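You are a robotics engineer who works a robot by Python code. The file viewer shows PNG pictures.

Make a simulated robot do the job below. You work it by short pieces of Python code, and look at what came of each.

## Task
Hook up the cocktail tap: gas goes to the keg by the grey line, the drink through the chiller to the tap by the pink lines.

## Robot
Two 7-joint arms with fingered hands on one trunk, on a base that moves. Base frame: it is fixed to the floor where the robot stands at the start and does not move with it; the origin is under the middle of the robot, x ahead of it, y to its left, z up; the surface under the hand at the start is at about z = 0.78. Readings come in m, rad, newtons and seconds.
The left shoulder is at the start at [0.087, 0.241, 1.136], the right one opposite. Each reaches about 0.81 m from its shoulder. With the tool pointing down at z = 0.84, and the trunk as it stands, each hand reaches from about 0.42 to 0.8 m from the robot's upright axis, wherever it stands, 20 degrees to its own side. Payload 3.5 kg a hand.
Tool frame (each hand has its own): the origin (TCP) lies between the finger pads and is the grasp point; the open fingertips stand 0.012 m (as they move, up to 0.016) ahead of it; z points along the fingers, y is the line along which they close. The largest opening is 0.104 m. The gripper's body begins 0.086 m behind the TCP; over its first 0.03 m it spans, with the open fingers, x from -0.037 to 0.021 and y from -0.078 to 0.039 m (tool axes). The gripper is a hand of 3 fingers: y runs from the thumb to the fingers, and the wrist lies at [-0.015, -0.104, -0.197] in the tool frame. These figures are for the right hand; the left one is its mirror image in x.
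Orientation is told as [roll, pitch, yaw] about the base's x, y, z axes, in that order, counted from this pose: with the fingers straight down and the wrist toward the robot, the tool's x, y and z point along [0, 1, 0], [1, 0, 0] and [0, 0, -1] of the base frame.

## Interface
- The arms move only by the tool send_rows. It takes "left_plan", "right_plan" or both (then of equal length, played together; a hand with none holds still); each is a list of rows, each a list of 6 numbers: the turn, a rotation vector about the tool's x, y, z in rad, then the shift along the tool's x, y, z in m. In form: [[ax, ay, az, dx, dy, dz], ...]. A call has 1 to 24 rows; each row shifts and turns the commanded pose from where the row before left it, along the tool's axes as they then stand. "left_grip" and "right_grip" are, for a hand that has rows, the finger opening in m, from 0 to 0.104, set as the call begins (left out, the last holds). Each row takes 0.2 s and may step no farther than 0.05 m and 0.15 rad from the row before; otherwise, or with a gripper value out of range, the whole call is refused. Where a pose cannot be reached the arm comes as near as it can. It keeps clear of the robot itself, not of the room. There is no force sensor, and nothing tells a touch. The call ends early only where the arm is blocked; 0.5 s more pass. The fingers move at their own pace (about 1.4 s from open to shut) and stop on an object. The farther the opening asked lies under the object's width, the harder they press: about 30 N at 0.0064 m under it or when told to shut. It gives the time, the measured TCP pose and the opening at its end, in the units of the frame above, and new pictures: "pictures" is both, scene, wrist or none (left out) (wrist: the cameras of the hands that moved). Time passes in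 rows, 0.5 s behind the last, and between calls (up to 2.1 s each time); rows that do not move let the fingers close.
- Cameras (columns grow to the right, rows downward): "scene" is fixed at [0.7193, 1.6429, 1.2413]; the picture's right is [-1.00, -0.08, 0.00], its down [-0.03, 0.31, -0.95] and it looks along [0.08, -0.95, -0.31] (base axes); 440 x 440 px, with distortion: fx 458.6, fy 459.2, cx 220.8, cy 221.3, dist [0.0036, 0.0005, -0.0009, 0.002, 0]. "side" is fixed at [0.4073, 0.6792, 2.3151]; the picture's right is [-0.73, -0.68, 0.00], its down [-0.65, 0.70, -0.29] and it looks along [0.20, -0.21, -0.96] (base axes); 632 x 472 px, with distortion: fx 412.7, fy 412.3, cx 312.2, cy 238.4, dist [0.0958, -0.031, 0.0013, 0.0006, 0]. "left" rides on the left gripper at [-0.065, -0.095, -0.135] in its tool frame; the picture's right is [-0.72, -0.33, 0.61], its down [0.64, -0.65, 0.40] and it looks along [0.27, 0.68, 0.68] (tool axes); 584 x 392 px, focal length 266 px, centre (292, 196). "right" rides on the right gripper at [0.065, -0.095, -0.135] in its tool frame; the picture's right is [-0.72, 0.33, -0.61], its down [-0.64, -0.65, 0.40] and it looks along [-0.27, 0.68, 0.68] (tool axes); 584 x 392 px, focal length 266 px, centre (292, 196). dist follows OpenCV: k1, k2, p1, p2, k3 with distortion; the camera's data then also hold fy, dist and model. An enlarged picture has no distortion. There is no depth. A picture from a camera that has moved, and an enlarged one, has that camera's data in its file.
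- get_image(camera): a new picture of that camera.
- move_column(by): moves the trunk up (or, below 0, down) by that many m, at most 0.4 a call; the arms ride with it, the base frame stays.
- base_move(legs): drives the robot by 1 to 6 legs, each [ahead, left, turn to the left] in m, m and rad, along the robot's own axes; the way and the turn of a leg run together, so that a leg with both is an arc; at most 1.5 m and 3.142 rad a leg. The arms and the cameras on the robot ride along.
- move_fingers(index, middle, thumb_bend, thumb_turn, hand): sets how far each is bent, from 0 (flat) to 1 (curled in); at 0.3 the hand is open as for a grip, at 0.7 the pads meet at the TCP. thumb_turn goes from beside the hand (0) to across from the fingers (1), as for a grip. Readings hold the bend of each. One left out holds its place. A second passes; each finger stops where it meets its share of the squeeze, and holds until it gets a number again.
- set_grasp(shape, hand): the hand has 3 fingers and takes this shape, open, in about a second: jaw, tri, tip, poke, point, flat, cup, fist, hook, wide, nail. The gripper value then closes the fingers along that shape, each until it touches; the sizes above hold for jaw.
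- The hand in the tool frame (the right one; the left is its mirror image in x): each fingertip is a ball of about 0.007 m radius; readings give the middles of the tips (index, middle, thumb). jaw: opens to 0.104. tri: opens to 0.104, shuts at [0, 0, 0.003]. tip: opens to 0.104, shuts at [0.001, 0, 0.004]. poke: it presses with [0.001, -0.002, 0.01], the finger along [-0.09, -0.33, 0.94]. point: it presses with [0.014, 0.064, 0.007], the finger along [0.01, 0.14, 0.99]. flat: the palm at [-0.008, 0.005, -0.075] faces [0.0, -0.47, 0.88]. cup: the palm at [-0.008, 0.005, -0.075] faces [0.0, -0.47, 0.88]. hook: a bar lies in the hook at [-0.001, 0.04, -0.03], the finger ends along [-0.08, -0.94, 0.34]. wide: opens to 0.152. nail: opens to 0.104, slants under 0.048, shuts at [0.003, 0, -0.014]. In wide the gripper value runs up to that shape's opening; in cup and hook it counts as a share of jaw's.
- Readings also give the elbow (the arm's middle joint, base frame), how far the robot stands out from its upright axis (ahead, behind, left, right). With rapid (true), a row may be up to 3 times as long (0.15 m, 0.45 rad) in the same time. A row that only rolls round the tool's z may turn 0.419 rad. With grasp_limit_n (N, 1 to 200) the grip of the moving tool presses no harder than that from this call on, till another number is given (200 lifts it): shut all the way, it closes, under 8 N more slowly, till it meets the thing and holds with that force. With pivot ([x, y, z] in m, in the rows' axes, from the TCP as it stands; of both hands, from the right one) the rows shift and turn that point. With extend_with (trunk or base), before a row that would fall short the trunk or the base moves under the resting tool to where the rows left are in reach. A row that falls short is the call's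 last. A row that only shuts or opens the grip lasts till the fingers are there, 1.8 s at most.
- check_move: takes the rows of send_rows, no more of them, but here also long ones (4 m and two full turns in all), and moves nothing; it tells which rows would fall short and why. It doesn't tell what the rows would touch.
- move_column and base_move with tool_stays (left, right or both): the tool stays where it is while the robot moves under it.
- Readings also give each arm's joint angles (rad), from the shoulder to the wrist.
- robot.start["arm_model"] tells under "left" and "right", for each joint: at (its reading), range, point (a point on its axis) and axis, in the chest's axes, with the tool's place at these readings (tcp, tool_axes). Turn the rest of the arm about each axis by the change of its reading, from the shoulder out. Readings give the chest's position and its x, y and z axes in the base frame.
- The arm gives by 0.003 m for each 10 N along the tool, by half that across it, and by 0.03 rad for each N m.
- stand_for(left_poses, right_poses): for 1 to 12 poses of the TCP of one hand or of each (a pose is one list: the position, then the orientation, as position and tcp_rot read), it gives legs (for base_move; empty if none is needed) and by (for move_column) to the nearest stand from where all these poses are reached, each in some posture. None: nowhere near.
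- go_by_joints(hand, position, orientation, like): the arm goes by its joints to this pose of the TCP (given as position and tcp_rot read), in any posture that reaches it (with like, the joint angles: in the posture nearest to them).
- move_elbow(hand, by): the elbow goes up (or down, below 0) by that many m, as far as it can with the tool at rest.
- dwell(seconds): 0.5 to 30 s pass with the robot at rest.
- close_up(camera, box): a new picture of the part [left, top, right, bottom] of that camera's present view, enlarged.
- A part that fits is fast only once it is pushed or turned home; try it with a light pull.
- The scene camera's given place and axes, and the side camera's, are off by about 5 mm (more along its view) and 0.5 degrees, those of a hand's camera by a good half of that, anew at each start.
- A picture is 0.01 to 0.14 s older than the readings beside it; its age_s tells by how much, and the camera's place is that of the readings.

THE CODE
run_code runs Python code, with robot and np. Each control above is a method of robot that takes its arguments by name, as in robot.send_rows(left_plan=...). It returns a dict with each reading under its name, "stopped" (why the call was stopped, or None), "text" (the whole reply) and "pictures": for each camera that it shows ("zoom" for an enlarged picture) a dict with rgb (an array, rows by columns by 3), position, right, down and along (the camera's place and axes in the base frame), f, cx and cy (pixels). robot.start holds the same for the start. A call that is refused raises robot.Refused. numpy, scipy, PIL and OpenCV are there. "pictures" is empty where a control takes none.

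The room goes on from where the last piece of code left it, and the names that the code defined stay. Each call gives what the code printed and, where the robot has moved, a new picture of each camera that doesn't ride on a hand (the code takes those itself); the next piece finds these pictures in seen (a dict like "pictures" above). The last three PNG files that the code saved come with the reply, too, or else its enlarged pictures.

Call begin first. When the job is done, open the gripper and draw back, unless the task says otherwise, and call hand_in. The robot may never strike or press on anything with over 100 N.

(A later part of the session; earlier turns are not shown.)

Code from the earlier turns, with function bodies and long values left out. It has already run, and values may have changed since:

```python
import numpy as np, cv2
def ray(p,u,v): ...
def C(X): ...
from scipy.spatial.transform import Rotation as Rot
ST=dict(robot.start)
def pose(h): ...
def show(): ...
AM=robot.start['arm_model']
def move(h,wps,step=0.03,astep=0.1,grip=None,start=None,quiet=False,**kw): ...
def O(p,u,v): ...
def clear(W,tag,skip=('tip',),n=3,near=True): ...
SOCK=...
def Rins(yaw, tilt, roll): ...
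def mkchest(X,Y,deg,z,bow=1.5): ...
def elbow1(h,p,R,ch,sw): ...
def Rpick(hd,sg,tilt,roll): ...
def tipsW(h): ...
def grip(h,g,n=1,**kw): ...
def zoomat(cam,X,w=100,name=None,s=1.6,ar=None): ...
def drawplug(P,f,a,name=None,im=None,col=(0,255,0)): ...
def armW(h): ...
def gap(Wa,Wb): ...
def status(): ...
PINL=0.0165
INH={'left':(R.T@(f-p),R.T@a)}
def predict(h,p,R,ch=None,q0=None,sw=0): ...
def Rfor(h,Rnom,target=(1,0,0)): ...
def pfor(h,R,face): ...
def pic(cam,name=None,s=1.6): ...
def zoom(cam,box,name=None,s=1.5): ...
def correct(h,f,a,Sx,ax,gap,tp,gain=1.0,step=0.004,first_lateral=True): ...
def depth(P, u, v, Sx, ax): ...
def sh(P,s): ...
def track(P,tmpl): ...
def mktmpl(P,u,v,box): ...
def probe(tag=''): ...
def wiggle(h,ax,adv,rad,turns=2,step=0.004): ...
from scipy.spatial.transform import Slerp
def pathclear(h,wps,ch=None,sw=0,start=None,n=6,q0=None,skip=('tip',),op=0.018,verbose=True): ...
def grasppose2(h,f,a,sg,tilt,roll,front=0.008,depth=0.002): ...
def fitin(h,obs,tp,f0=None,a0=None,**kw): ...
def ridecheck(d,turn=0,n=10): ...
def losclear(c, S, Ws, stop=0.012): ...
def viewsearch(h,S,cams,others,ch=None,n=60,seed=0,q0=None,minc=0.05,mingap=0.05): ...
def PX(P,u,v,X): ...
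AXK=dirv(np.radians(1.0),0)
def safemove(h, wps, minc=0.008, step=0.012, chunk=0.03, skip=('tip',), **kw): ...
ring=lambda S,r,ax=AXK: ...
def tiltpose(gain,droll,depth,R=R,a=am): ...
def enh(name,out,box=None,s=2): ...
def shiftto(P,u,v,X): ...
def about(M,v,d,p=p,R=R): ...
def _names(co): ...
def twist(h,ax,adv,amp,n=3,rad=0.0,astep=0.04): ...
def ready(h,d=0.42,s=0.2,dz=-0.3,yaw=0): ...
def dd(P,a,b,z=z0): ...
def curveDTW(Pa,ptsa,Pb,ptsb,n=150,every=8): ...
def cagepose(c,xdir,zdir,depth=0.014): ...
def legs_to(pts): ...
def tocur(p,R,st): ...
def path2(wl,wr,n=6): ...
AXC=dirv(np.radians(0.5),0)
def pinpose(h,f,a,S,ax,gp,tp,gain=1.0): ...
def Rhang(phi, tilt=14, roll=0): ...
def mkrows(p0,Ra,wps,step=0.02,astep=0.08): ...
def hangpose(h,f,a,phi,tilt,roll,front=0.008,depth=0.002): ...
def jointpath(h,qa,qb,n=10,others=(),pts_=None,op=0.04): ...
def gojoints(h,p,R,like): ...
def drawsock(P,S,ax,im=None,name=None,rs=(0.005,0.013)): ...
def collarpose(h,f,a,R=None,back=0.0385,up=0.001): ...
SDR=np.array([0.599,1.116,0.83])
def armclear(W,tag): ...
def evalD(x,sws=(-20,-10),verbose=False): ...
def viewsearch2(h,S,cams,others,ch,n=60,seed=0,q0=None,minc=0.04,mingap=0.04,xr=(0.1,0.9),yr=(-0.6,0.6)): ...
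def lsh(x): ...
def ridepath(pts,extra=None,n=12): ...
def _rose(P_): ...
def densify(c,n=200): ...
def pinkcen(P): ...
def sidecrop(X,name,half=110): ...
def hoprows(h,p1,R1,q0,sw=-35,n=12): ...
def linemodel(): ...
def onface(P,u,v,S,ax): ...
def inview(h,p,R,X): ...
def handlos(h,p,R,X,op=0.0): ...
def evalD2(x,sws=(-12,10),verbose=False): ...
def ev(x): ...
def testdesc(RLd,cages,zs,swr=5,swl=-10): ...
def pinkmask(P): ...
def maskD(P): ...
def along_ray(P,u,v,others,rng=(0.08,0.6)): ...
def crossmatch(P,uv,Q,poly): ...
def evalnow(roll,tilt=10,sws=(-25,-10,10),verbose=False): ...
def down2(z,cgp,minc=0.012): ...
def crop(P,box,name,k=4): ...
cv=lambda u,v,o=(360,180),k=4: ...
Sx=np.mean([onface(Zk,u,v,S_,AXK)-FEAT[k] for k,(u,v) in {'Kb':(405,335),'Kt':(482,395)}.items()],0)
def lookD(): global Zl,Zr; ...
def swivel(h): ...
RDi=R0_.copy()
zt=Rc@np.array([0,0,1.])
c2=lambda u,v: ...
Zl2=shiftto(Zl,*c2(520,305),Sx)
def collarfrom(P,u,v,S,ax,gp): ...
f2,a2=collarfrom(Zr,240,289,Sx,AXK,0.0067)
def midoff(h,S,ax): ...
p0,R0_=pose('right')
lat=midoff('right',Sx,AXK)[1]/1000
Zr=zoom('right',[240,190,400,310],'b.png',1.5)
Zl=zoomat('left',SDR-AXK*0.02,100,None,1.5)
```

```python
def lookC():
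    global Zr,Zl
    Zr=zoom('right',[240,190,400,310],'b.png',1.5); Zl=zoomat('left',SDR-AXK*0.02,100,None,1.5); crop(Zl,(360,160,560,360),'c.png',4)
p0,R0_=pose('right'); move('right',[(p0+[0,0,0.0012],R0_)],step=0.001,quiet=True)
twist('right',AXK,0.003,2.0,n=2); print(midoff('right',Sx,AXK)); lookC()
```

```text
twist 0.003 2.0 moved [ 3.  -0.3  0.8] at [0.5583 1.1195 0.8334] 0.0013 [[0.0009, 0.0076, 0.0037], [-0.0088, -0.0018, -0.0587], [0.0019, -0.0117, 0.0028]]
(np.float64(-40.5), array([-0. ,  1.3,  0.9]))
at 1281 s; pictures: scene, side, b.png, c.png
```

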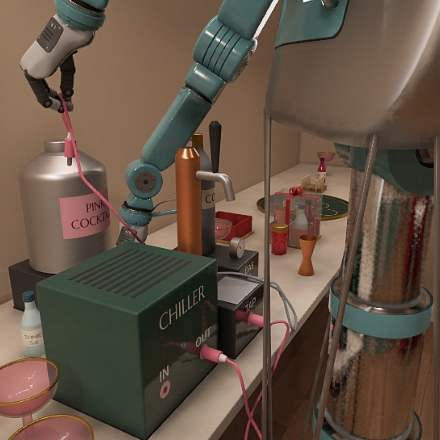

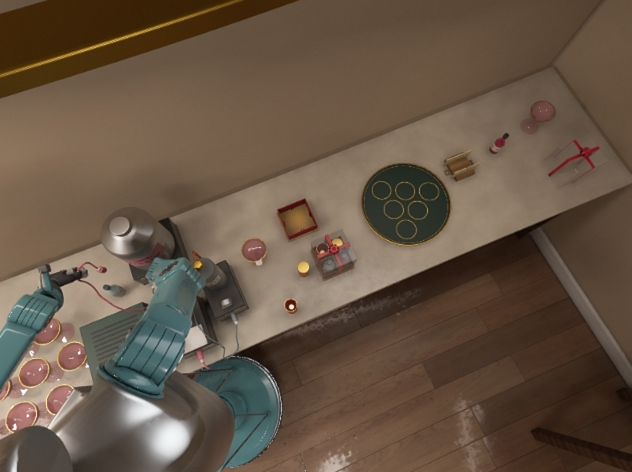

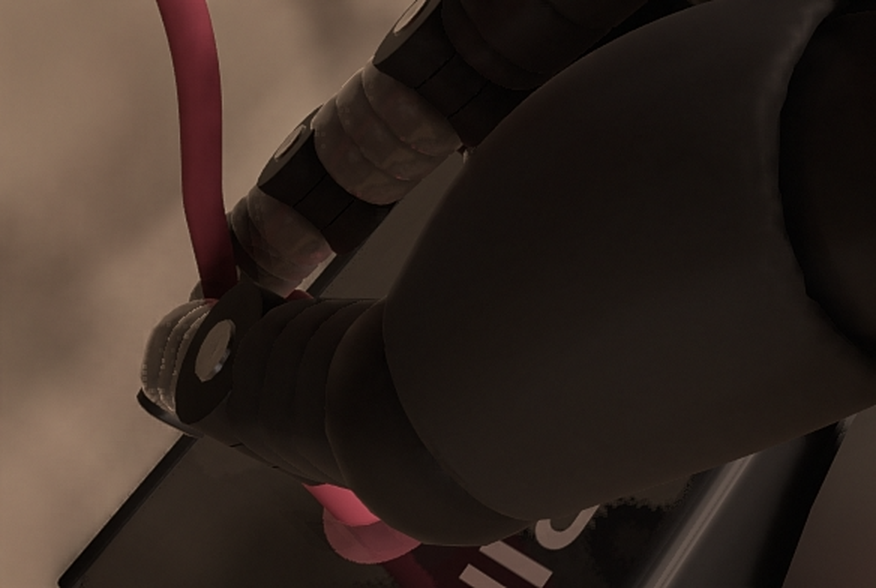

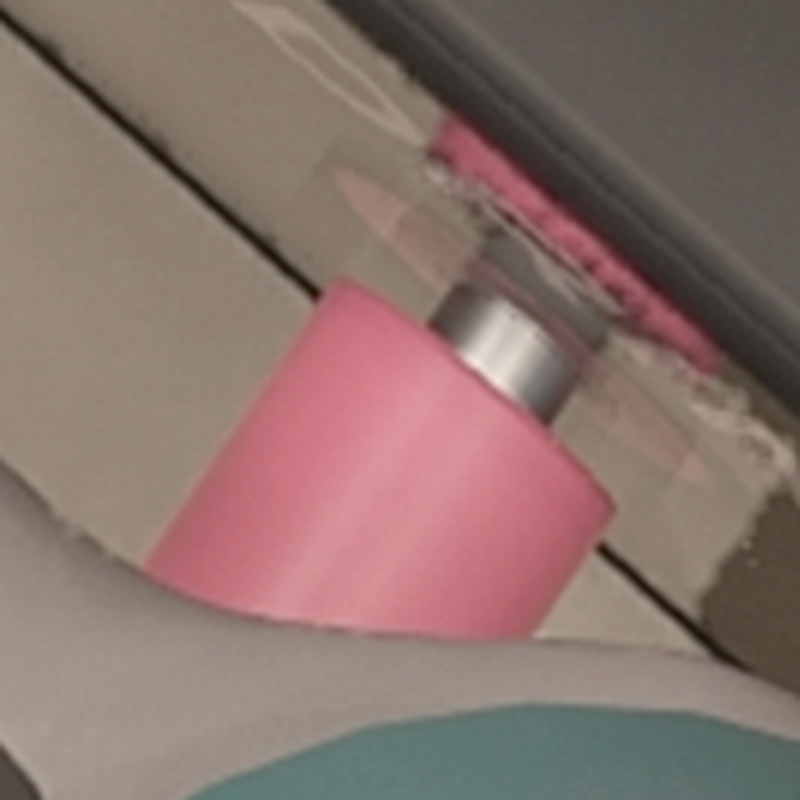

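```python
p0,R0_=pose('right'); move('right',[(p0+[0,0.0012,0.0005],R0_)],step=0.001,quiet=True)
twist('right',AXK,0.003,2.0,n=2); print(midoff('right',Sx,AXK)); lookC()
```

```text
twist 0.003 2.0 moved [2.4 0.8 1.1] at [0.5605 1.1204 0.8345] 0.0013 [[0.0009, 0.0076, 0.0037], [-0.0088, -0.0018, -0.0587], [0.0029, -0.0112, 0.0035]]
(np.float64(-38.6), array([-0. ,  2.1,  1.5]))
at 1284 s; pictures: scene, side, b.png, c.png
```

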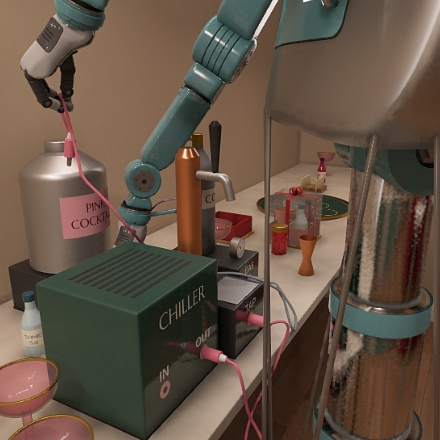

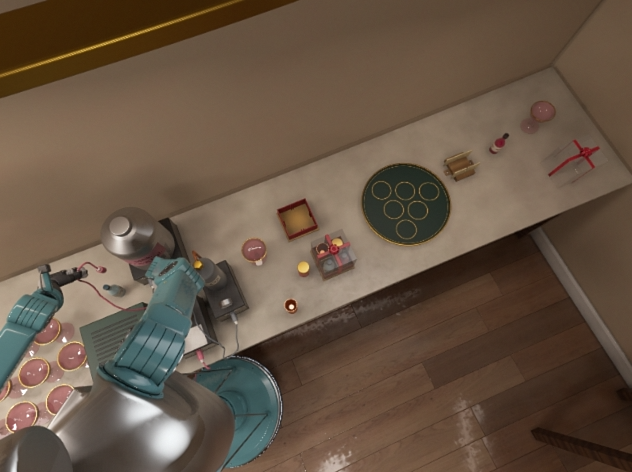

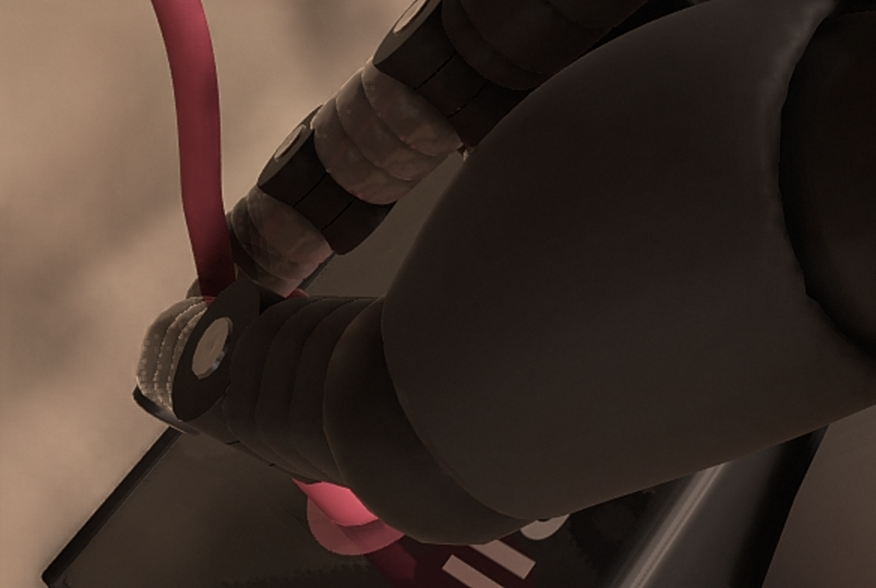

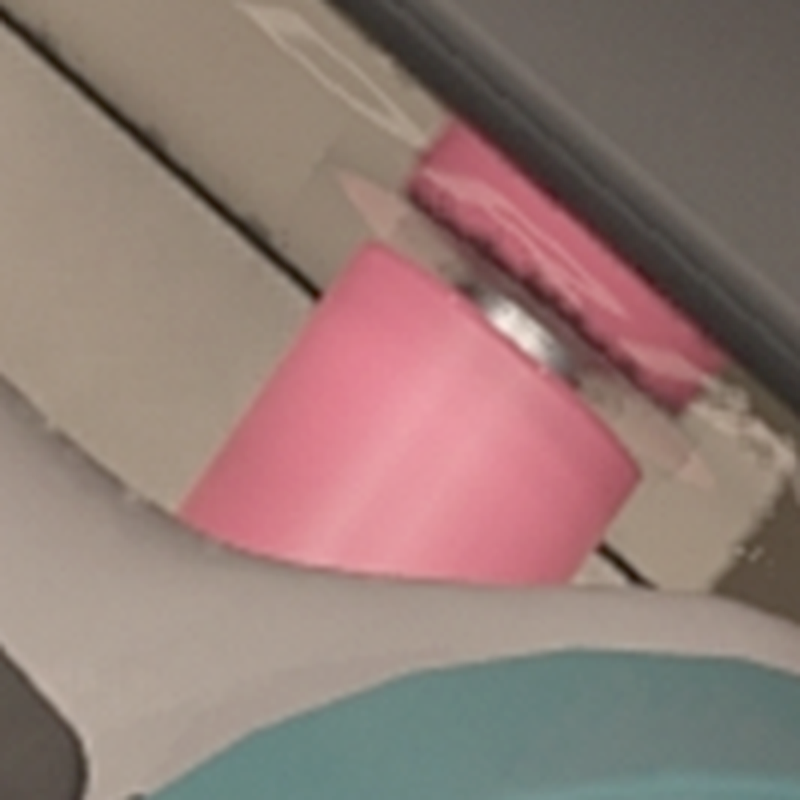

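```python
twist('right',AXK,0.0028,2.0,n=2); print(midoff('right',Sx,AXK)); status(); lookC()
```

```text
twist 0.0028 2.0 moved [ 3.5  1.4 -0.3] at [0.564  1.1218 0.8342] 0.0012 [[0.0009, 0.0076, 0.0037], [-0.0088, -0.0018, -0.0587], [0.0033, -0.0121, 0.0027]]
(np.float64(-35.4), array([-0.1,  3.2,  1.7]))
L [(0.1267, 'kegtop', 'finger'), (0.1398, 'keg', 'finger')] R [(0.0161, 'kegbase', 'finger'), (0.024, 'keg', 'finger')] arms gap 0.141
at 1287 s; pictures: scene, side, b.png, c.png
```

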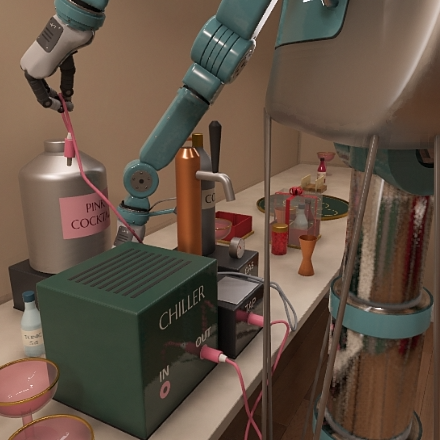

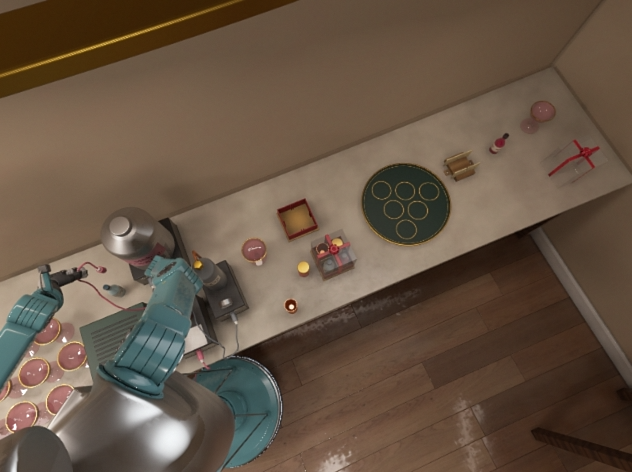

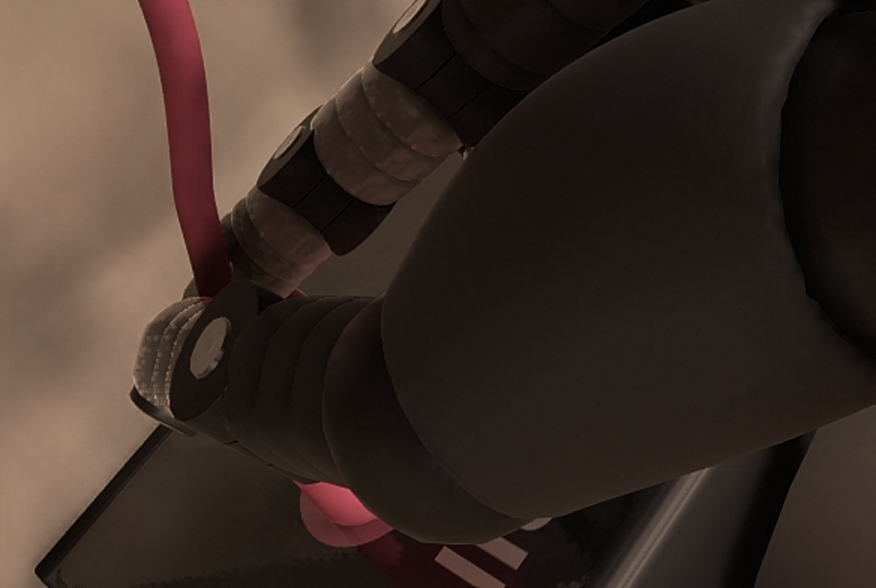

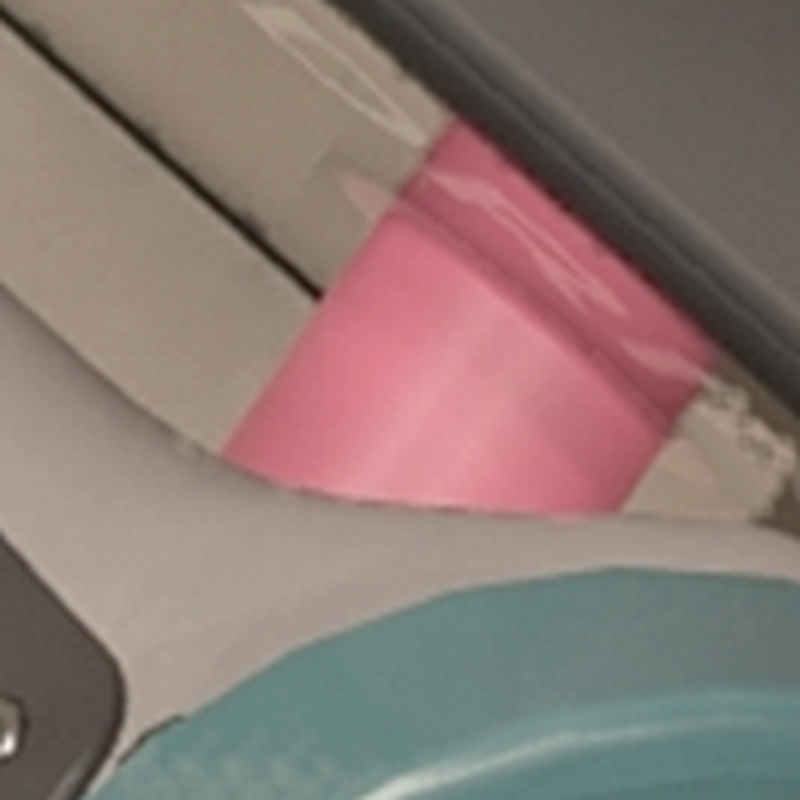

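```python
p0,R0_=pose('right'); move('right',[(p0+AXK*0.001,R0_)],step=0.001,quiet=True); print(midoff('right',Sx,AXK))
p0,R0_=pose('right'); move('right',[(p0-AXK*0.0068,R0_)],step=0.0015,quiet=True); print('unloaded',midoff('right',Sx,AXK),ST['right_fingertips'])
Zl=zoomat('left',SDR-AXK*0.02,100,None,1.5); crop(Zl,(360,160,560,360),'a.png',4)
grip('right',0.0,n=2,grasp_limit_n=8)
p0,R0_=pose('right'); move('right',[(p0-AXK*0.0035,R0_)],step=0.001,quiet=True); print('pulled',(pose('right')[0]-p0)*1000,midoff('right',Sx,AXK),ST['right_fingertips'])
lookC()
```

```text
(np.float64(-35.2), array([-0.1,  3.1,  1.7]))
unloaded (np.float64(-36.9), array([-0. ,  0.2,  0.7])) [[0.0012, 0.0077, 0.0053], [-0.0088, -0.0018, -0.0587], [0.0023, -0.011, 0.0034]]
right open 0.0 tips [[0.0042, 0.0078, 0.0051], [-0.0088, -0.0018, -0.0587], [0.0023, -0.011, 0.0034]] bend [0.67, 1.0, 0.68, 1.0]
pulled [-2.4254 -0.2174  0.9   ] (np.float64(-38.3), array([-0. ,  1.2,  1.9])) [[0.0006, 0.0074, 0.0053], [-0.0088, -0.0018, -0.0587], [0.0014, -0.0111, 0.0033]]
at 1291 s; pictures: scene, side, a.png, b.png, c.png
```

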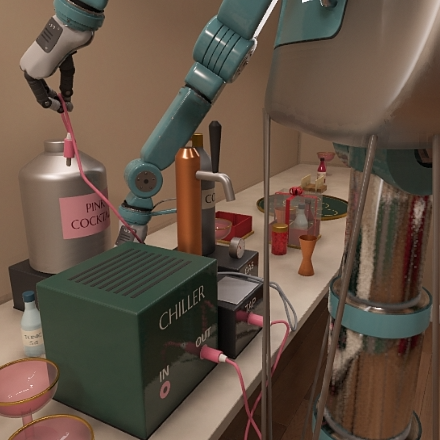

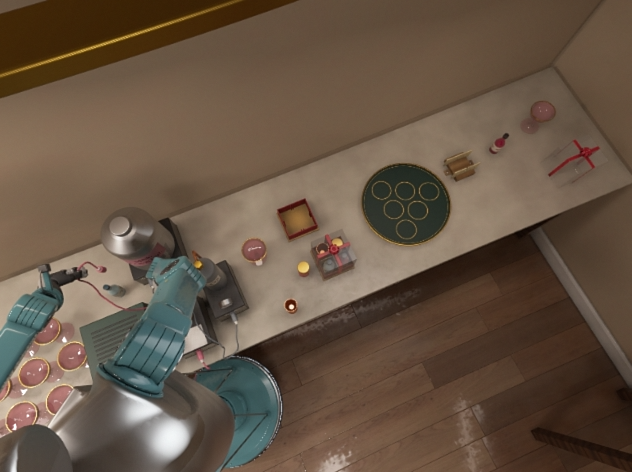

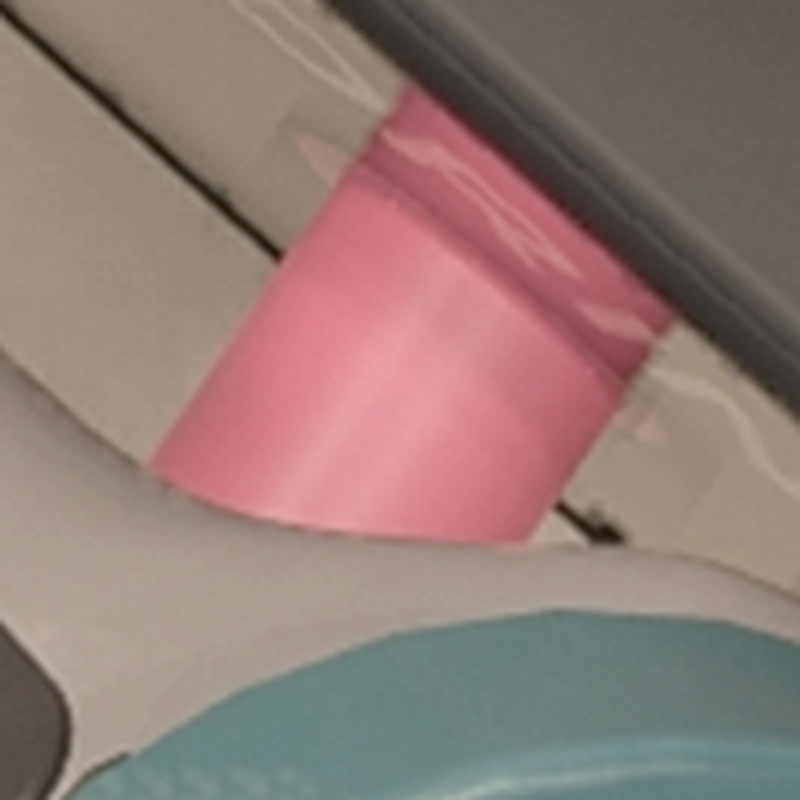

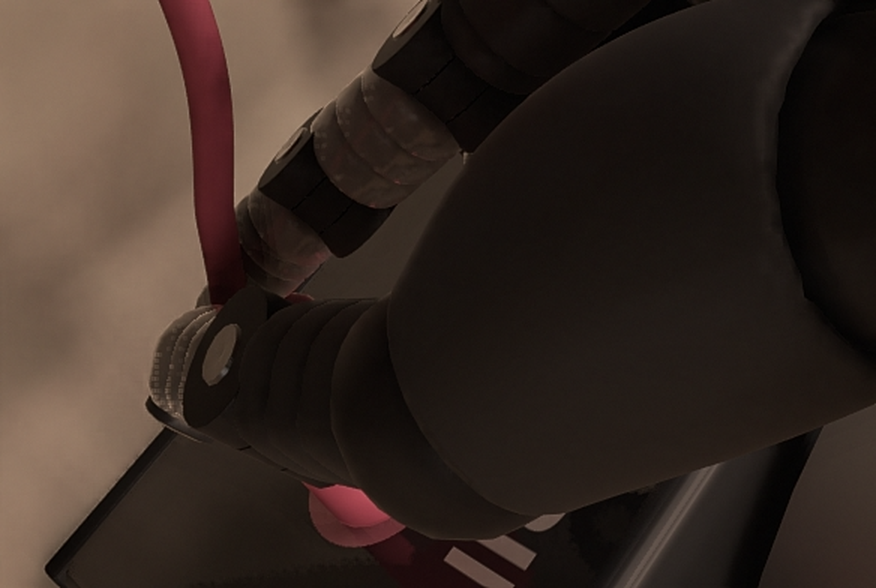

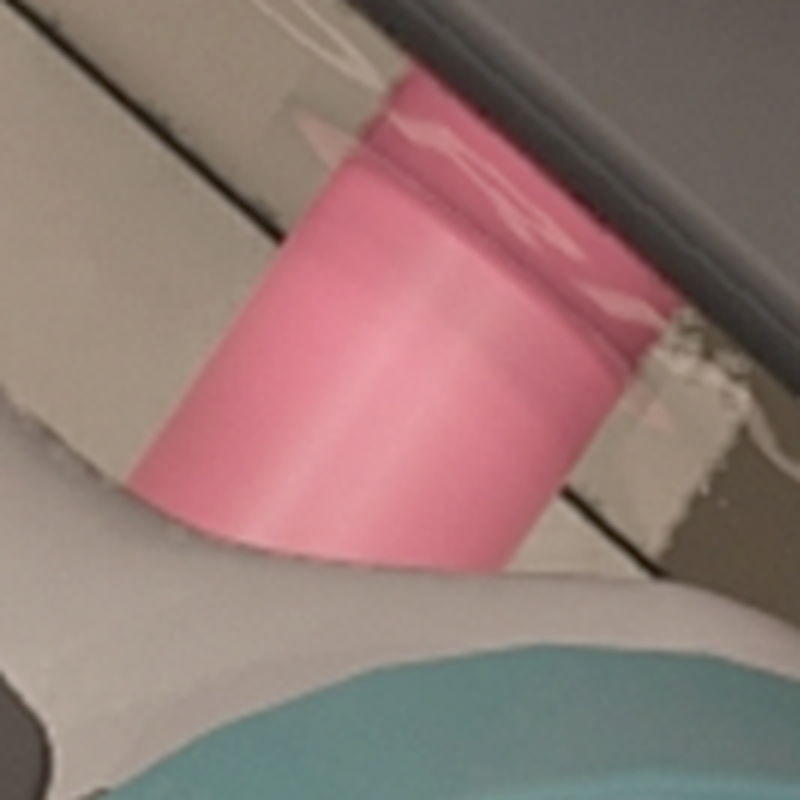

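```python
p0,R0_=pose('right'); move('right',[(p0-AXK*0.002,R0_)],step=0.001,quiet=True); print('pulled',(pose('right')[0]-p0)*1000,midoff('right',Sx,AXK),ST['right_fingertips'])
Zl=zoomat('left',SDR-AXK*0.02,100,None,1.5); crop(Zl,(360,160,560,360),'a.png',4)
p0,R0_=pose('right'); move('right',[(p0+AXK*0.002,R0_)],step=0.001,quiet=True)
grip('right',0.028,n=2)
p0,R0_=pose('right')
safemove('right',[(p0-zt*0.025+[-0.004,0,0],RDi),(np.array([0.553,1.119,0.90]),RDi)],step=0.008)
Zr=zoom('right',[150,160,400,328],'b.png',1.5); pic('left','c.png');
```

```text
pulled [-0.2911 -0.5703 -0.9   ] (np.float64(-37.5), array([-0. ,  0.7,  1. ])) [[0.0006, 0.0074, 0.0053], [-0.0088, -0.0018, -0.0587], [-0.0006, -0.011, 0.0036]]
right open 0.0282 tips [[-0.0006, 0.0218, 0.0046], [-0.0075, -0.0043, -0.0477], [0.0007, -0.0225, 0.0026]] bend [0.58, 0.94, 0.59, 1.0]
[0.5558 1.1309 0.8556] [(0.0203, 'tower', 'cam'), (0.0243, 'kegbase', 'finger')] sw 8 open 0.0288
[0.5553 1.126  0.8765] [(0.0246, 'tower', 'cam'), (0.0249, 'kegbase', 'finger')] sw 6 open 0.0288
[0.5527 1.1181 0.9018] [(0.0287, 'tower', 'cam'), (0.0327, 'kegbase', 'finger')] sw 8 open 0.0288
at 1299 s; pictures: scene, side, a.png, b.png, c.png
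```

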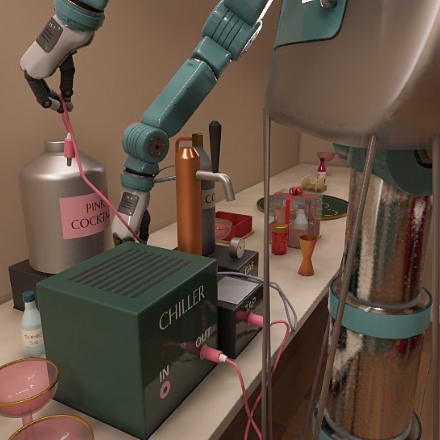

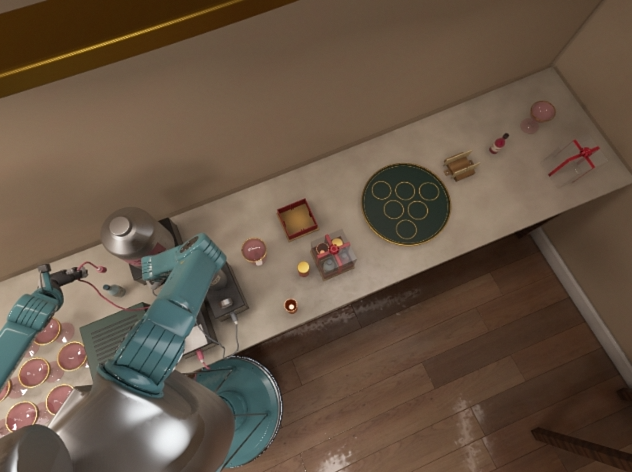

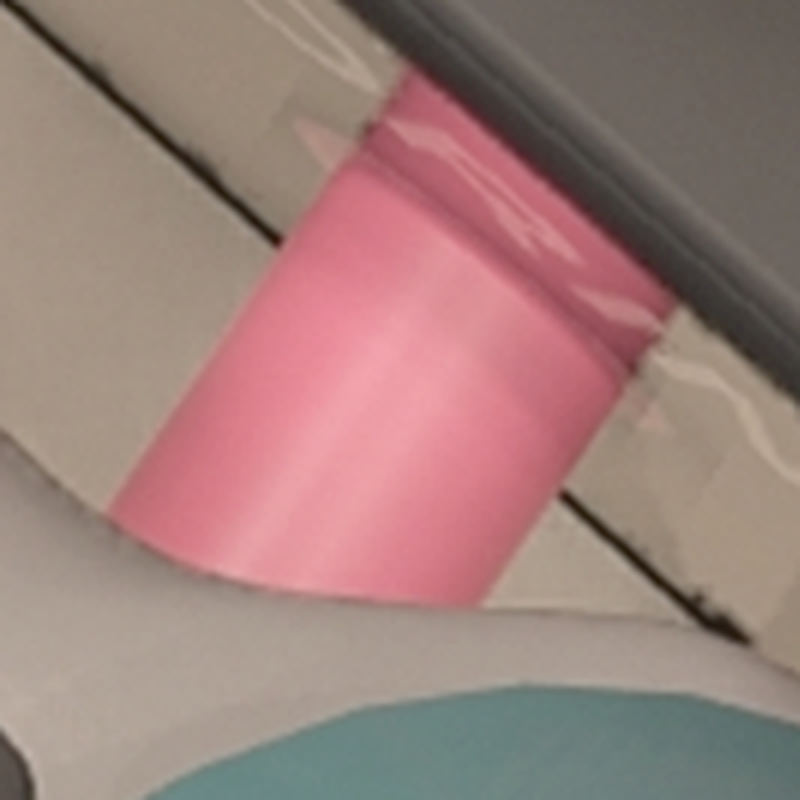

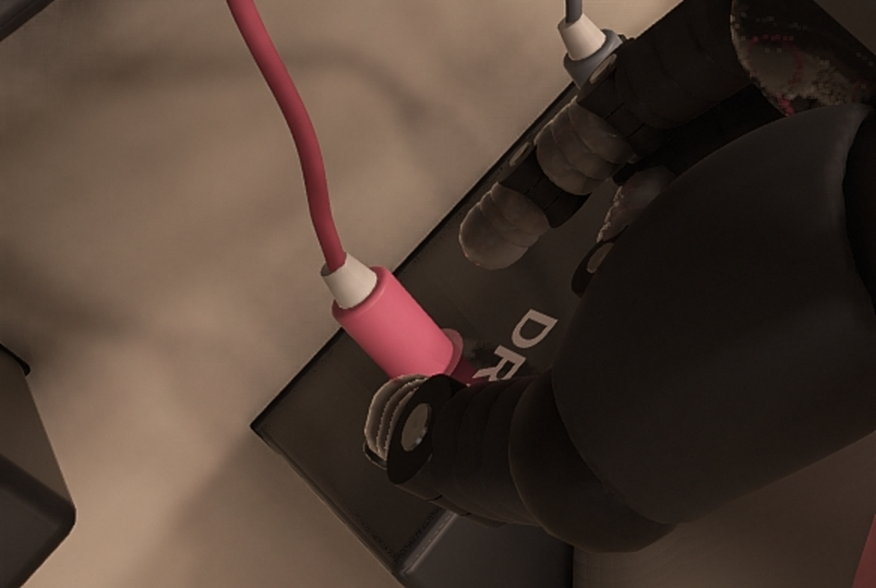

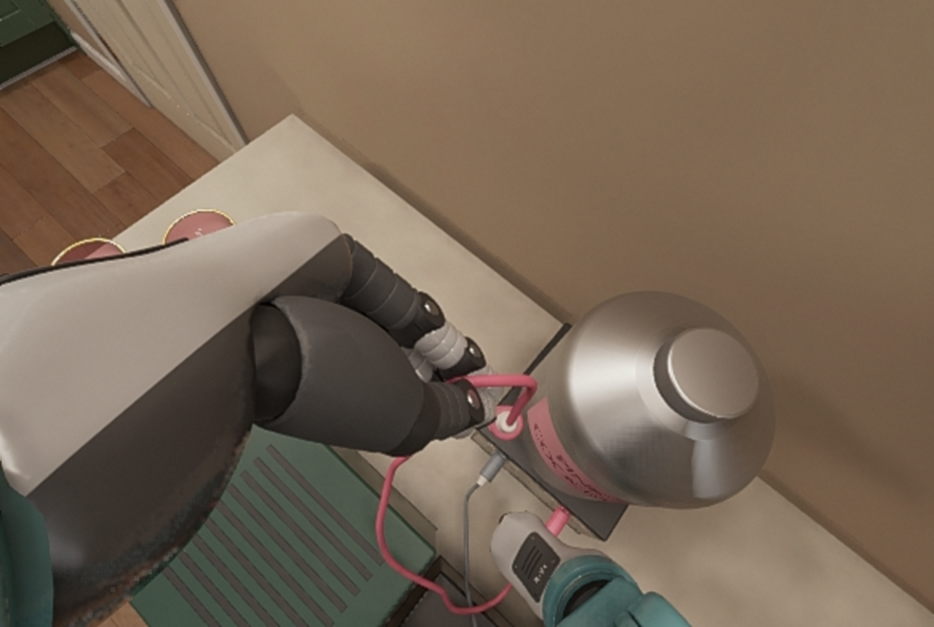

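```python
Wl=armW('left')[0]; q=ST['right_joint angles']
up=[(0.553,1.118,0.98),(0.550,1.112,1.06),(0.547,1.095,1.13),(0.545,1.07,1.20),(0.54,1.02,1.26)]
pA2=pose('left')[0]+[0.02,-0.02,-0.1]; WA2=np.array([np.r_[pA2,0.03],np.r_[pA2+[0,0,0.06],0.03]])
for p_ in up:
    q,err,W,tag=predict('right',np.array(p_),RDi,None,q,0); print(p_,round(err,4),clear(W,tag,skip=(),n=2),round(gap(W,Wl),3),round(gap(W,WA2),3),q.round(2))
```

```text
(0.553, 1.118, 0.98) 0.0 [(0.029, 'tower', 'cam'), (0.0355, 'keg', 'finger')] 0.096 0.05 [ 0.23  0.99 -0.92  1.61  0.74 -0.81 -0.39]
(0.55, 1.112, 1.06) 0.0 [(0.0393, 'keg', 'finger'), (0.0704, 'tower', 'palm')] 0.089 0.032 [ 0.15  1.16 -0.74  1.9   0.81 -0.97 -0.35]
(0.547, 1.095, 1.13) 0.0 [(0.0647, 'keg', 'finger'), (0.0714, 'valve', 'tip')] 0.073 0.05 [-0.1   1.28 -0.37  2.1   0.93 -1.09 -0.37]
(0.545, 1.07, 1.2) 0.0 [(0.0966, 'valve', 'tip'), (0.1103, 'kegtop', 'finger')] 0.101 0.097 [-0.65  1.35  0.35  2.24  1.12 -1.19 -0.43]
(0.54, 1.02, 1.26) 0.0843 [(0.1289, 'valve', 'tip'), (0.1453, 'pipe', 'tip')] 0.153 0.168 [-1.15  1.22  1.17  2.32  1.34 -1.28 -0.6 ]
at 1299 s; pictures: none, as the robot has not moved
```

```python
safemove('right',[(np.array(p_),RDi) for p_ in up[:3]]+[(np.array([0.545,1.085,1.19]),RDi)],step=0.02,chunk=0.06)
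show(); pic('left','c.png'); pic('right','b.png');
```

```text
[0.5523 1.1181 0.9403] [(0.0282, 'tower', 'cam'), (0.0362, 'keg', 'finger')] sw 8 open 0.0288
[0.5523 1.1184 0.9803] [(0.0284, 'tower', 'cam'), (0.0362, 'keg', 'finger')] sw 8 open 0.0288
[0.5506 1.1151 1.0204] [(0.0383, 'keg', 'finger'), (0.0481, 'tower', 'cam')] sw 8 open 0.0288
[0.5509 1.1109 1.06  ] [(0.0385, 'keg', 'finger'), (0.0712, 'tower', 'palm')] sw 10 open 0.0288
[0.5481 1.1026 1.0949] [(0.0446, 'keg', 'finger'), (0.0748, 'tower', 'palm')] sw 12 open 0.0288
[0.5482 1.0964 1.1302] [(0.0639, 'keg', 'finger'), (0.0747, 'valve', 'thumb')] sw 12 open 0.0288
[0.5465 1.0911 1.1594] [(0.0847, 'valve', 'thumb'), (0.0856, 'kegtop', 'finger')] sw 14 open 0.0288
[0.5452 1.084  1.1897] [(0.1001, 'kegtop', 'finger'), (0.1021, 'valve', 'thumb')] sw 14 open 0.0288
t 1305.5 base [ 0.0616  1.2229 39.1969] chest [0.0634 1.2206 1.5293] travel [-0.624, 0.13]
left [0.557  1.2632 1.205 ] rpy [-35.8  25.   60.1] open 0.0 elbow [0.2092 1.4647 1.4258] q [ 1.18 -0.39 -1.62  0.99  0.78 -1.06  2.25]
right [0.5452 1.084  1.1897] rpy [-12.9  26.3  91.6] open 0.0288 elbow [0.4409 0.8273 1.5158] q [ 0.52  1.57 -0.96  2.22  1.13 -0.99 -0.27]
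at 1306 s; pictures: scene, side, c.png, b.png
```

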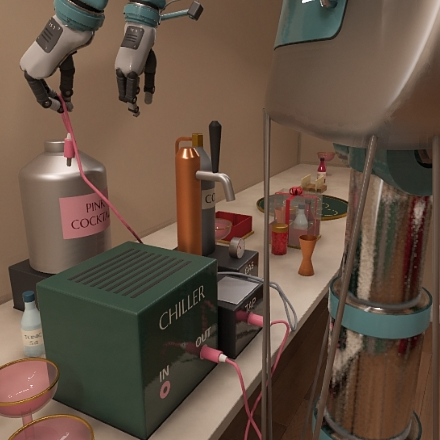

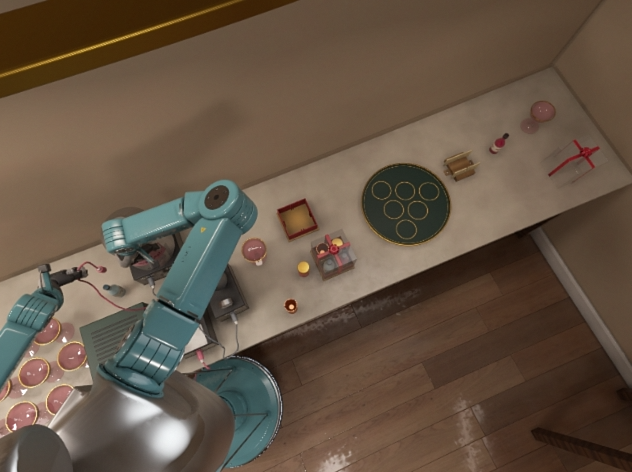

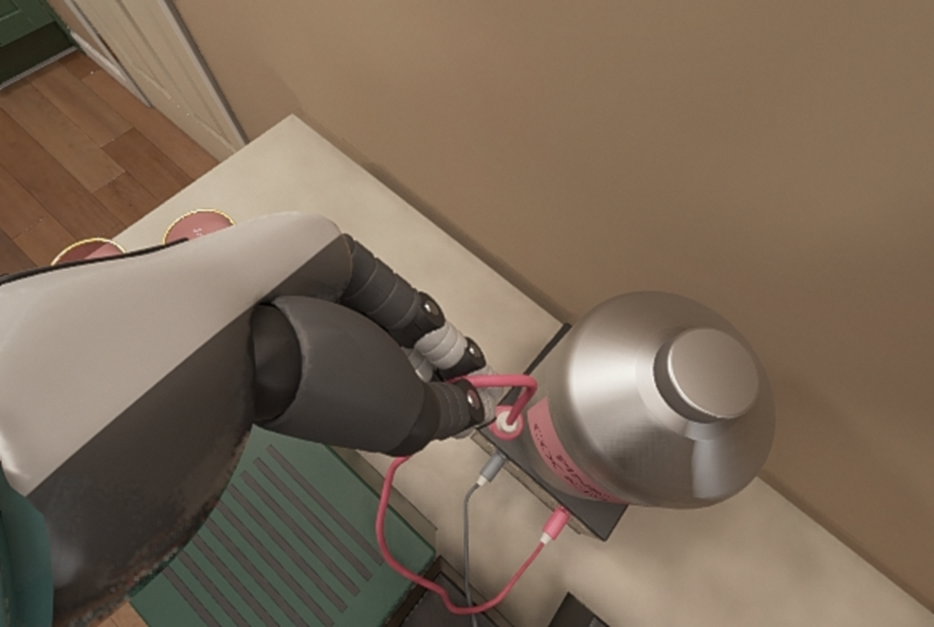

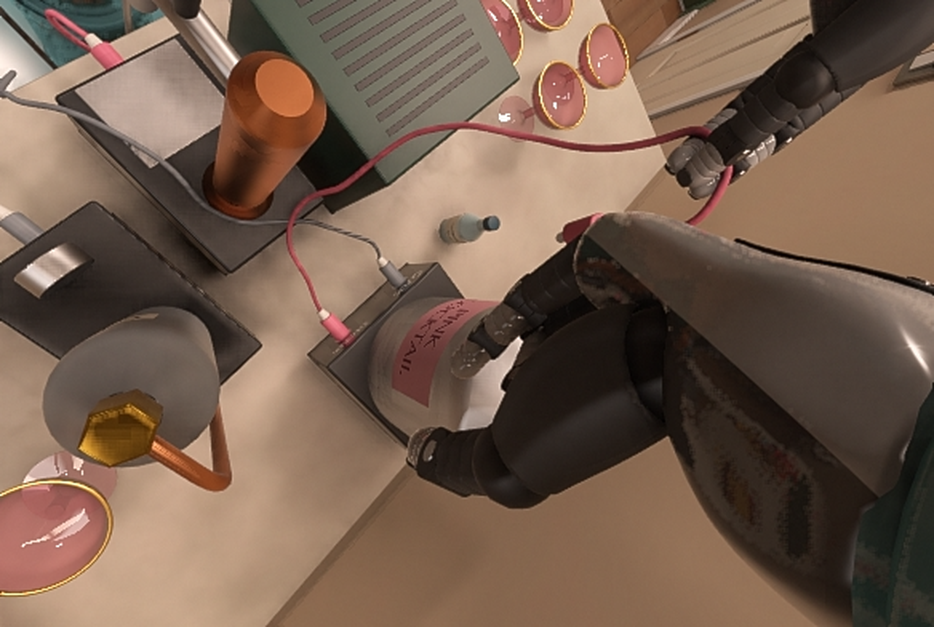

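```python
print(SOCK if 'SOCK' in globals() else None, AXC)
SIN=np.array([0.3065,1.3655,0.83])
INHnom=(np.array([-0.0195,-0.0013,0.0072]),np.array([-np.cos(np.radians(15)),0.0,np.sin(np.radians(15))])); INH['right']=INHnom
limR=np.array(AM['right']['range']); limLf=np.array(AM['left']['range'])
def mg(q,l): return np.minimum(q-l[:,0],l[:,1]-q).min()
def evalI(X,Y,deg,z,roll=18,phi=80,verbose=False,fH=np.array([0.17,1.20,0.92])):
    ch=mkchest(X,Y,deg,z); sc=[]
    RI=Rfor('right',Rins(90,15,roll),AXC); pI=pfor('right',RI,SIN-AXC*0.006)
    if elbow1('right',pI,RI,ch,-10) is None: return -1
    q,err,W,tag=predict('right',pI,RI,ch,[0.5,0.3,-1.2,1.2,1.0,-0.7,-0.4],-10)
    if err>0.002: return -1
    c=clear(W,tag,skip=('tip','finger','thumb'),n=2); sc+=[mg(q,limR),q[3]-0.5,abs(q[5])-0.1]
    if verbose: print('IN',pI.round(3),q.round(2),c)
    pH_,RH,app=hangpose('right',fH,[0,0,-1],phi,15,-4,depth=0.001)
    if elbow1('right',pH_,RH,ch,-40) is None: return -1
    q,err,W,tag=predict('right',pH_,RH,ch,[.3,.3,-1.1,1.2,1.7,.6,.2],-35)
    if err>0.002: return -1
    c=clear(W,tag,skip=(),n=2); sc+=[mg(q,limR),q[3]-0.5,abs(q[5])-0.0]
    if verbose: print('hang',pH_.round(3),q.round(2),c)
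    for pl_ in ((0.19,1.21,1.03),(0.33,1.22,1.16)):
        RL_=Rpick(10,-1,10,0)
        if elbow1('left',np.array(pl_),RL_,ch,-10) is None: return -1
        q,err,Wl,tag=predict('left',np.array(pl_),RL_,ch,[1.0,0,-1.5,1.3,1.3,-1.0,-0.4],5)
        if err>0.002: return -1
        sc+=[mg(q,limLf)+0.2,q[3]-0.3]
        if verbose: print('left',pl_,q.round(2),clear(Wl,tag,skip=(),n=1),round(gap(W,Wl),3))
    return min(sc)
res=[]
for X in (-0.35,-0.28,-0.2,-0.12):
  for Y in (0.95,1.05,1.15,1.25):
    for deg in (0,15,30):
      for z in (1.3,1.4,1.5):
        res.append((round(evalI(X,Y,deg,z),3),X,Y,deg,z))
res.sort(reverse=True); print(res[:12])
for r_ in res[:3]: print(r_); evalI(*r_[1:],verbose=True)
```

```text
{'KG': [0.599, 1.2142, 0.83], 'DR': [0.6, 1.1172, 0.83], 'IN': [0.305, 1.366, 0.83], 'OUT': [0.306, 1.262, 0.83], 'TAP': [0.287, 1.131, 0.83], 'GAS': [0.36, 0.983, 0.83]} [1.     0.0087 0.    ]
[(np.float64(0.444), -0.12, 1.25, 15, 1.4), (np.float64(0.364), -0.12, 1.25, 15, 1.3), (np.float64(0.322), -0.12, 1.15, 30, 1.4), (np.float64(0.264), -0.12, 1.25, 0, 1.3), (np.float64(0.25), -0.2, 1.25, 15, 1.3), (np.float64(0.236), -0.12, 1.15, 30, 1.3), (np.float64(0.209), -0.12, 1.15, 15, 1.3), (-1, -0.12, 1.25, 30, 1.5), (-1, -0.12, 1.25, 30, 1.4), (-1, -0.12, 1.25, 30, 1.3), (-1, -0.12, 1.25, 15, 1.5), (-1, -0.12, 1.25, 0, 1.5)]
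(np.float64(0.444), -0.12, 1.25, 15, 1.4)
IN [0.28  1.367 0.831] [ 0.9   0.04 -1.78  1.    0.79 -0.69 -0.1 ] [(0.0138, 'chiller', 'flange'), (0.0205, 'glasses', 'palm')]
hang [0.169 1.198 0.94 ] [-0.44  0.6  -0.7   1.7   0.97  0.55  0.73] [(0.0959, 'tapbase', 'finger'), (0.105, 'chiller', 'finger')]
left (0.19, 1.21, 1.03) [ 1.38  0.11 -1.95  1.85  0.82 -0.67  0.37] [(0.0995, 'handle', 'finger')] 0.058
left (0.33, 1.22, 1.16) [ 1.58  0.04 -1.69  1.41  1.63 -0.78 -0.38] [(0.036, 'handle2', 'finger')] 0.224
(np.float64(0.364), -0.12, 1.25, 15, 1.3)
IN [0.28  1.367 0.831] [ 1.06  0.19 -1.71  1.42  0.8  -0.95  0.02] [(0.0138, 'chiller', 'flange'), (0.0205, 'glasses', 'palm')]
hang [0.169 1.198 0.94 ] [-0.62  0.73 -0.56  2.15  1.46  0.44  0.2 ] [(0.0959, 'tapbase', 'finger'), (0.105, 'chiller', 'finger')]
left (0.19, 1.21, 1.03) [ 1.55  0.15 -1.78  2.    1.07 -0.81  0.33] [(0.0995, 'handle', 'finger')] 0.058
left (0.33, 1.22, 1.16) [ 1.74  0.05 -1.57  1.4   1.77 -0.94 -0.38] [(0.036, 'handle2', 'finger')] 0.224
(np.float64(0.322), -0.12, 1.15, 30, 1.4)
IN [0.28  1.367 0.831] [ 0.91 -0.   -1.73  0.82  0.8  -0.69  0.04] [(0.0138, 'chiller', 'flange'), (0.0205, 'glasses', 'palm')]
hang [0.169 1.198 0.94 ] [ 0.51  0.54 -2.14  1.68  2.06  1.66  0.46] [(0.0959, 'tapbase', 'finger'), (0.105, 'chiller', 'finger')]
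left (0.19, 1.21, 1.03) [ 1.37  0.17 -1.92  1.78  1.25 -0.59 -0.28] [(0.0995, 'handle', 'finger')] 0.058
left (0.33, 1.22, 1.16) [ 1.57 -0.06 -1.69  1.2   1.94 -0.87 -0.87] [(0.036, 'handle2', 'finger')] 0.224
at 1306 s; pictures: none, as the robot has not moved
```

```python
RI=Rfor('right',Rins(90,15,18),AXC); pI=pfor('right',RI,SIN-AXC*0.006)
def evalH(X,Y,deg,z,phi,sw,fH=np.array([0.16,1.20,0.93]),verbose=False):
    ch=mkchest(X,Y,deg,z); pH_,RH,app=hangpose('right',fH,[0,0,-1],phi,15,-4,depth=0.001)
    if elbow1('right',pH_,RH,ch,sw) is None: return None
    q,err,W,tag=predict('right',pH_,RH,ch,[-0.3,.6,-0.6,1.8,1.4,-0.4,0.0],sw)
    if err>0.002: return None
    return q
for st in [(-0.12,1.25,15,1.3),(-0.2,1.25,15,1.3),(-0.2,1.15,15,1.2),(-0.2,1.25,0,1.2),(-0.15,1.15,25,1.25)]:
    ch=mkchest(*st); print(st,'IN',predict('right',pI,RI,ch,[0.9,0.1,-1.7,1.2,0.8,-0.8,0],-10)[0].round(2) if elbow1('right',pI,RI,ch,0) is not None else None)
    for phi in (20,40,60,80):
        print('  ',phi,[None if (q:=evalH(*st,phi,sw)) is None else q.round(2).tolist() for sw in (-45,-10)])
```

```text
(-0.12, 1.25, 15, 1.3) IN [ 1.06  0.19 -1.71  1.42  0.8  -0.95  0.02]
   20 [None, None]
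   40 [None, None]
   60 [[0.71, 0.6, -2.33, 2.18, 2.1, 2.0, 0.23], None]
   80 [[-0.73, 0.63, -0.45, 2.2, 1.38, 0.33, 0.21], [-0.17, 1.0, -1.19, 2.2, 1.67, 0.89, 0.16]]
(-0.2, 1.25, 15, 1.3) IN [ 1.08  0.13 -1.62  1.08  1.02 -0.86 -0.34]
   20 [None, None]
   40 [[0.43, 0.59, -1.74, 2.06, 2.17, 1.92, 0.08], None]
   60 [None, [0.68, 0.8, -2.02, 2.14, 2.15, 1.63, 0.23]]
   80 [[-0.55, 0.55, -0.31, 2.12, 2.06, 0.12, -0.37], [-0.14, 0.97, -0.93, 2.11, 1.82, 0.65, 0.17]]
(-0.2, 1.15, 15, 1.2) IN [ 1.27 -0.17 -1.57  0.81  1.18 -1.   -0.38]
   20 [None, None]
   40 [None, None]
   60 [[0.5, 0.55, -1.55, 2.33, -0.88, -1.64, 2.8], None]
   80 [[0.14, 0.74, -1.05, 2.39, -0.7, -0.91, 2.58], None]
(-0.2, 1.25, 0, 1.2) IN [ 1.26 -0.17 -1.6   0.94  1.23 -1.   -0.54]
   20 [None, None]
   40 [[0.54, 0.49, -1.6, 2.31, -0.89, -1.78, 2.82], None]
   60 [[0.21, 0.73, -1.18, 2.39, -0.79, -1.08, 2.66], None]
   80 [[-0.09, 0.7, -0.61, 2.34, -0.03, -0.46, 1.93], [0.62, 1.0, -1.45, 2.34, -0.71, -0.7, 2.95]]
(-0.15, 1.15, 25, 1.25) IN [ 1.16  0.11 -1.62  1.23  0.93 -1.02  0.01]
   20 [None, None]
   40 [None, None]
   60 [None, None]
   80 [[0.24, 0.85, -1.53, 2.34, -1.13, -1.29, 3.0], None]
at 1306 s; pictures: none, as the robot has not moved
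```

```python
def pathI(st,phi,sw0=-45,sw1=-10,fH=np.array([0.16,1.19,0.93]),verbose=False):
    ch=mkchest(*st); pH_,RH,app=hangpose('right',fH,[0,0,-1],phi,15,-4,depth=0.001)
    if elbow1('right',pI,RI,ch,0) is None: return -1
    pM=np.array([0.20,1.24,0.93]); sl=Slerp([0,1],Rot.from_matrix([RH,RI]))
    seq=[(pI,RI,sw1),(pI+[-0.03,0,0.02],RI,sw1)]+[(pH_+(pM-pH_)*t,sl(t).as_matrix(),sw0+(sw1-sw0)*t) for t in np.linspace(1,0,7)]+[(pH_-app*0.1,RH,sw0)]
    q=np.array([0.9,0.1,-1.7,1.2,0.8,-0.8,0]); m=9
    for i,(p_,R_,sw) in enumerate(seq):
        if elbow1('right',p_,R_,ch,sw) is None: return -1
        q,err,W,tag=predict('right',p_,R_,ch,q,sw)
        if err>0.002: return -1
        m=min(m,mg(q,limR),-q[5]-0.0,q[3]-0.45)
        if verbose: print(p_.round(3),q.round(2),clear(W,tag,skip=('tip','finger','thumb') if i==0 else (),n=2))
    return m
res=[]
for X in (-0.28,-0.2,-0.12):
  for Y in (1.15,1.25,1.35):
    for deg in (-10,5,20):
      for z in (1.3,1.4):
        for phi in (100,115,130):
          res.append((round(float(pathI((X,Y,deg,z),phi)),3),X,Y,deg,z,phi))
res.sort(reverse=True)
for r_ in res[:15]: print(r_)
pathI(res[0][1:5],res[0][5],verbose=True)
```

```text
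(0.558, -0.28, 1.35, 20, 1.3, 100)
(0.52, -0.28, 1.35, 20, 1.3, 115)
(0.519, -0.2, 1.35, 20, 1.4, 100)
(0.498, -0.2, 1.35, 5, 1.3, 115)
(0.498, -0.2, 1.35, 5, 1.3, 100)
(0.479, -0.12, 1.35, 5, 1.4, 100)
(0.476, -0.12, 1.35, 5, 1.4, 115)
(0.453, -0.12, 1.25, 20, 1.4, 130)
(0.444, -0.12, 1.25, 20, 1.4, 115)
(0.414, -0.2, 1.25, 20, 1.3, 130)
(0.414, -0.2, 1.25, 20, 1.3, 115)
(0.399, -0.12, 1.35, -10, 1.3, 115)
(0.399, -0.12, 1.35, -10, 1.3, 100)
(0.397, -0.2, 1.25, 20, 1.3, 100)
(0.389, -0.2, 1.35, 20, 1.4, 115)
[0.28  1.367 0.831] [ 1.02  0.46 -1.42  1.13  1.13 -0.85 -0.64] [(0.0138, 'chiller', 'flange'), (0.0205, 'glasses', 'palm')]
[0.25  1.367 0.851] [ 1.02  0.54 -1.43  1.36  1.03 -0.91 -0.47] [(0.0357, 'chiller', 'tip'), (0.0381, 'glasses', 'finger')]
[0.2  1.24 0.93] [ 0.8   1.02 -1.11  1.95  1.04 -1.1  -0.48] [(0.0855, 'chiller', 'tip'), (0.1, 'tapbase', 'tip')]
[0.193 1.231 0.933] [ 0.5   1.04 -0.72  1.89  1.27 -1.04 -0.49] [(0.0821, 'chiller', 'finger'), (0.0841, 'handle', 'wrist')]
[0.187 1.223 0.937] [ 0.21  0.99 -0.36  1.82  1.47 -1.02 -0.49] [(0.0738, 'chiller', 'finger'), (0.0768, 'handle', 'flange')]
[0.18  1.214 0.94 ] [-0.01  0.88 -0.08  1.75  1.64 -1.01 -0.47] [(0.0683, 'chiller', 'finger'), (0.0803, 'handle', 'palm')]
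[0.173 1.205 0.943] [-0.17  0.74  0.12  1.7   1.76 -1.01 -0.4 ] [(0.0741, 'handle', 'finger'), (0.075, 'chiller', 'finger')]
[0.167 1.197 0.946] [-0.27  0.58  0.28  1.69  1.84 -1.   -0.28] [(0.0883, 'handle', 'finger'), (0.0897, 'chiller', 'finger')]
[0.16  1.188 0.95 ] [-0.36  0.4   0.4   1.7   1.88 -0.97 -0.13] [(0.0993, 'tapbase', 'finger'), (0.1041, 'handle', 'finger')]
[0.177 1.09  0.95 ] [-0.27  0.49  0.6   1.41  1.96 -1.25 -0.22] [(0.0867, 'tapbase', 'finger'), (0.112, 'handle', 'finger')]
at 1306 s; pictures: none, as the robot has not moved
```

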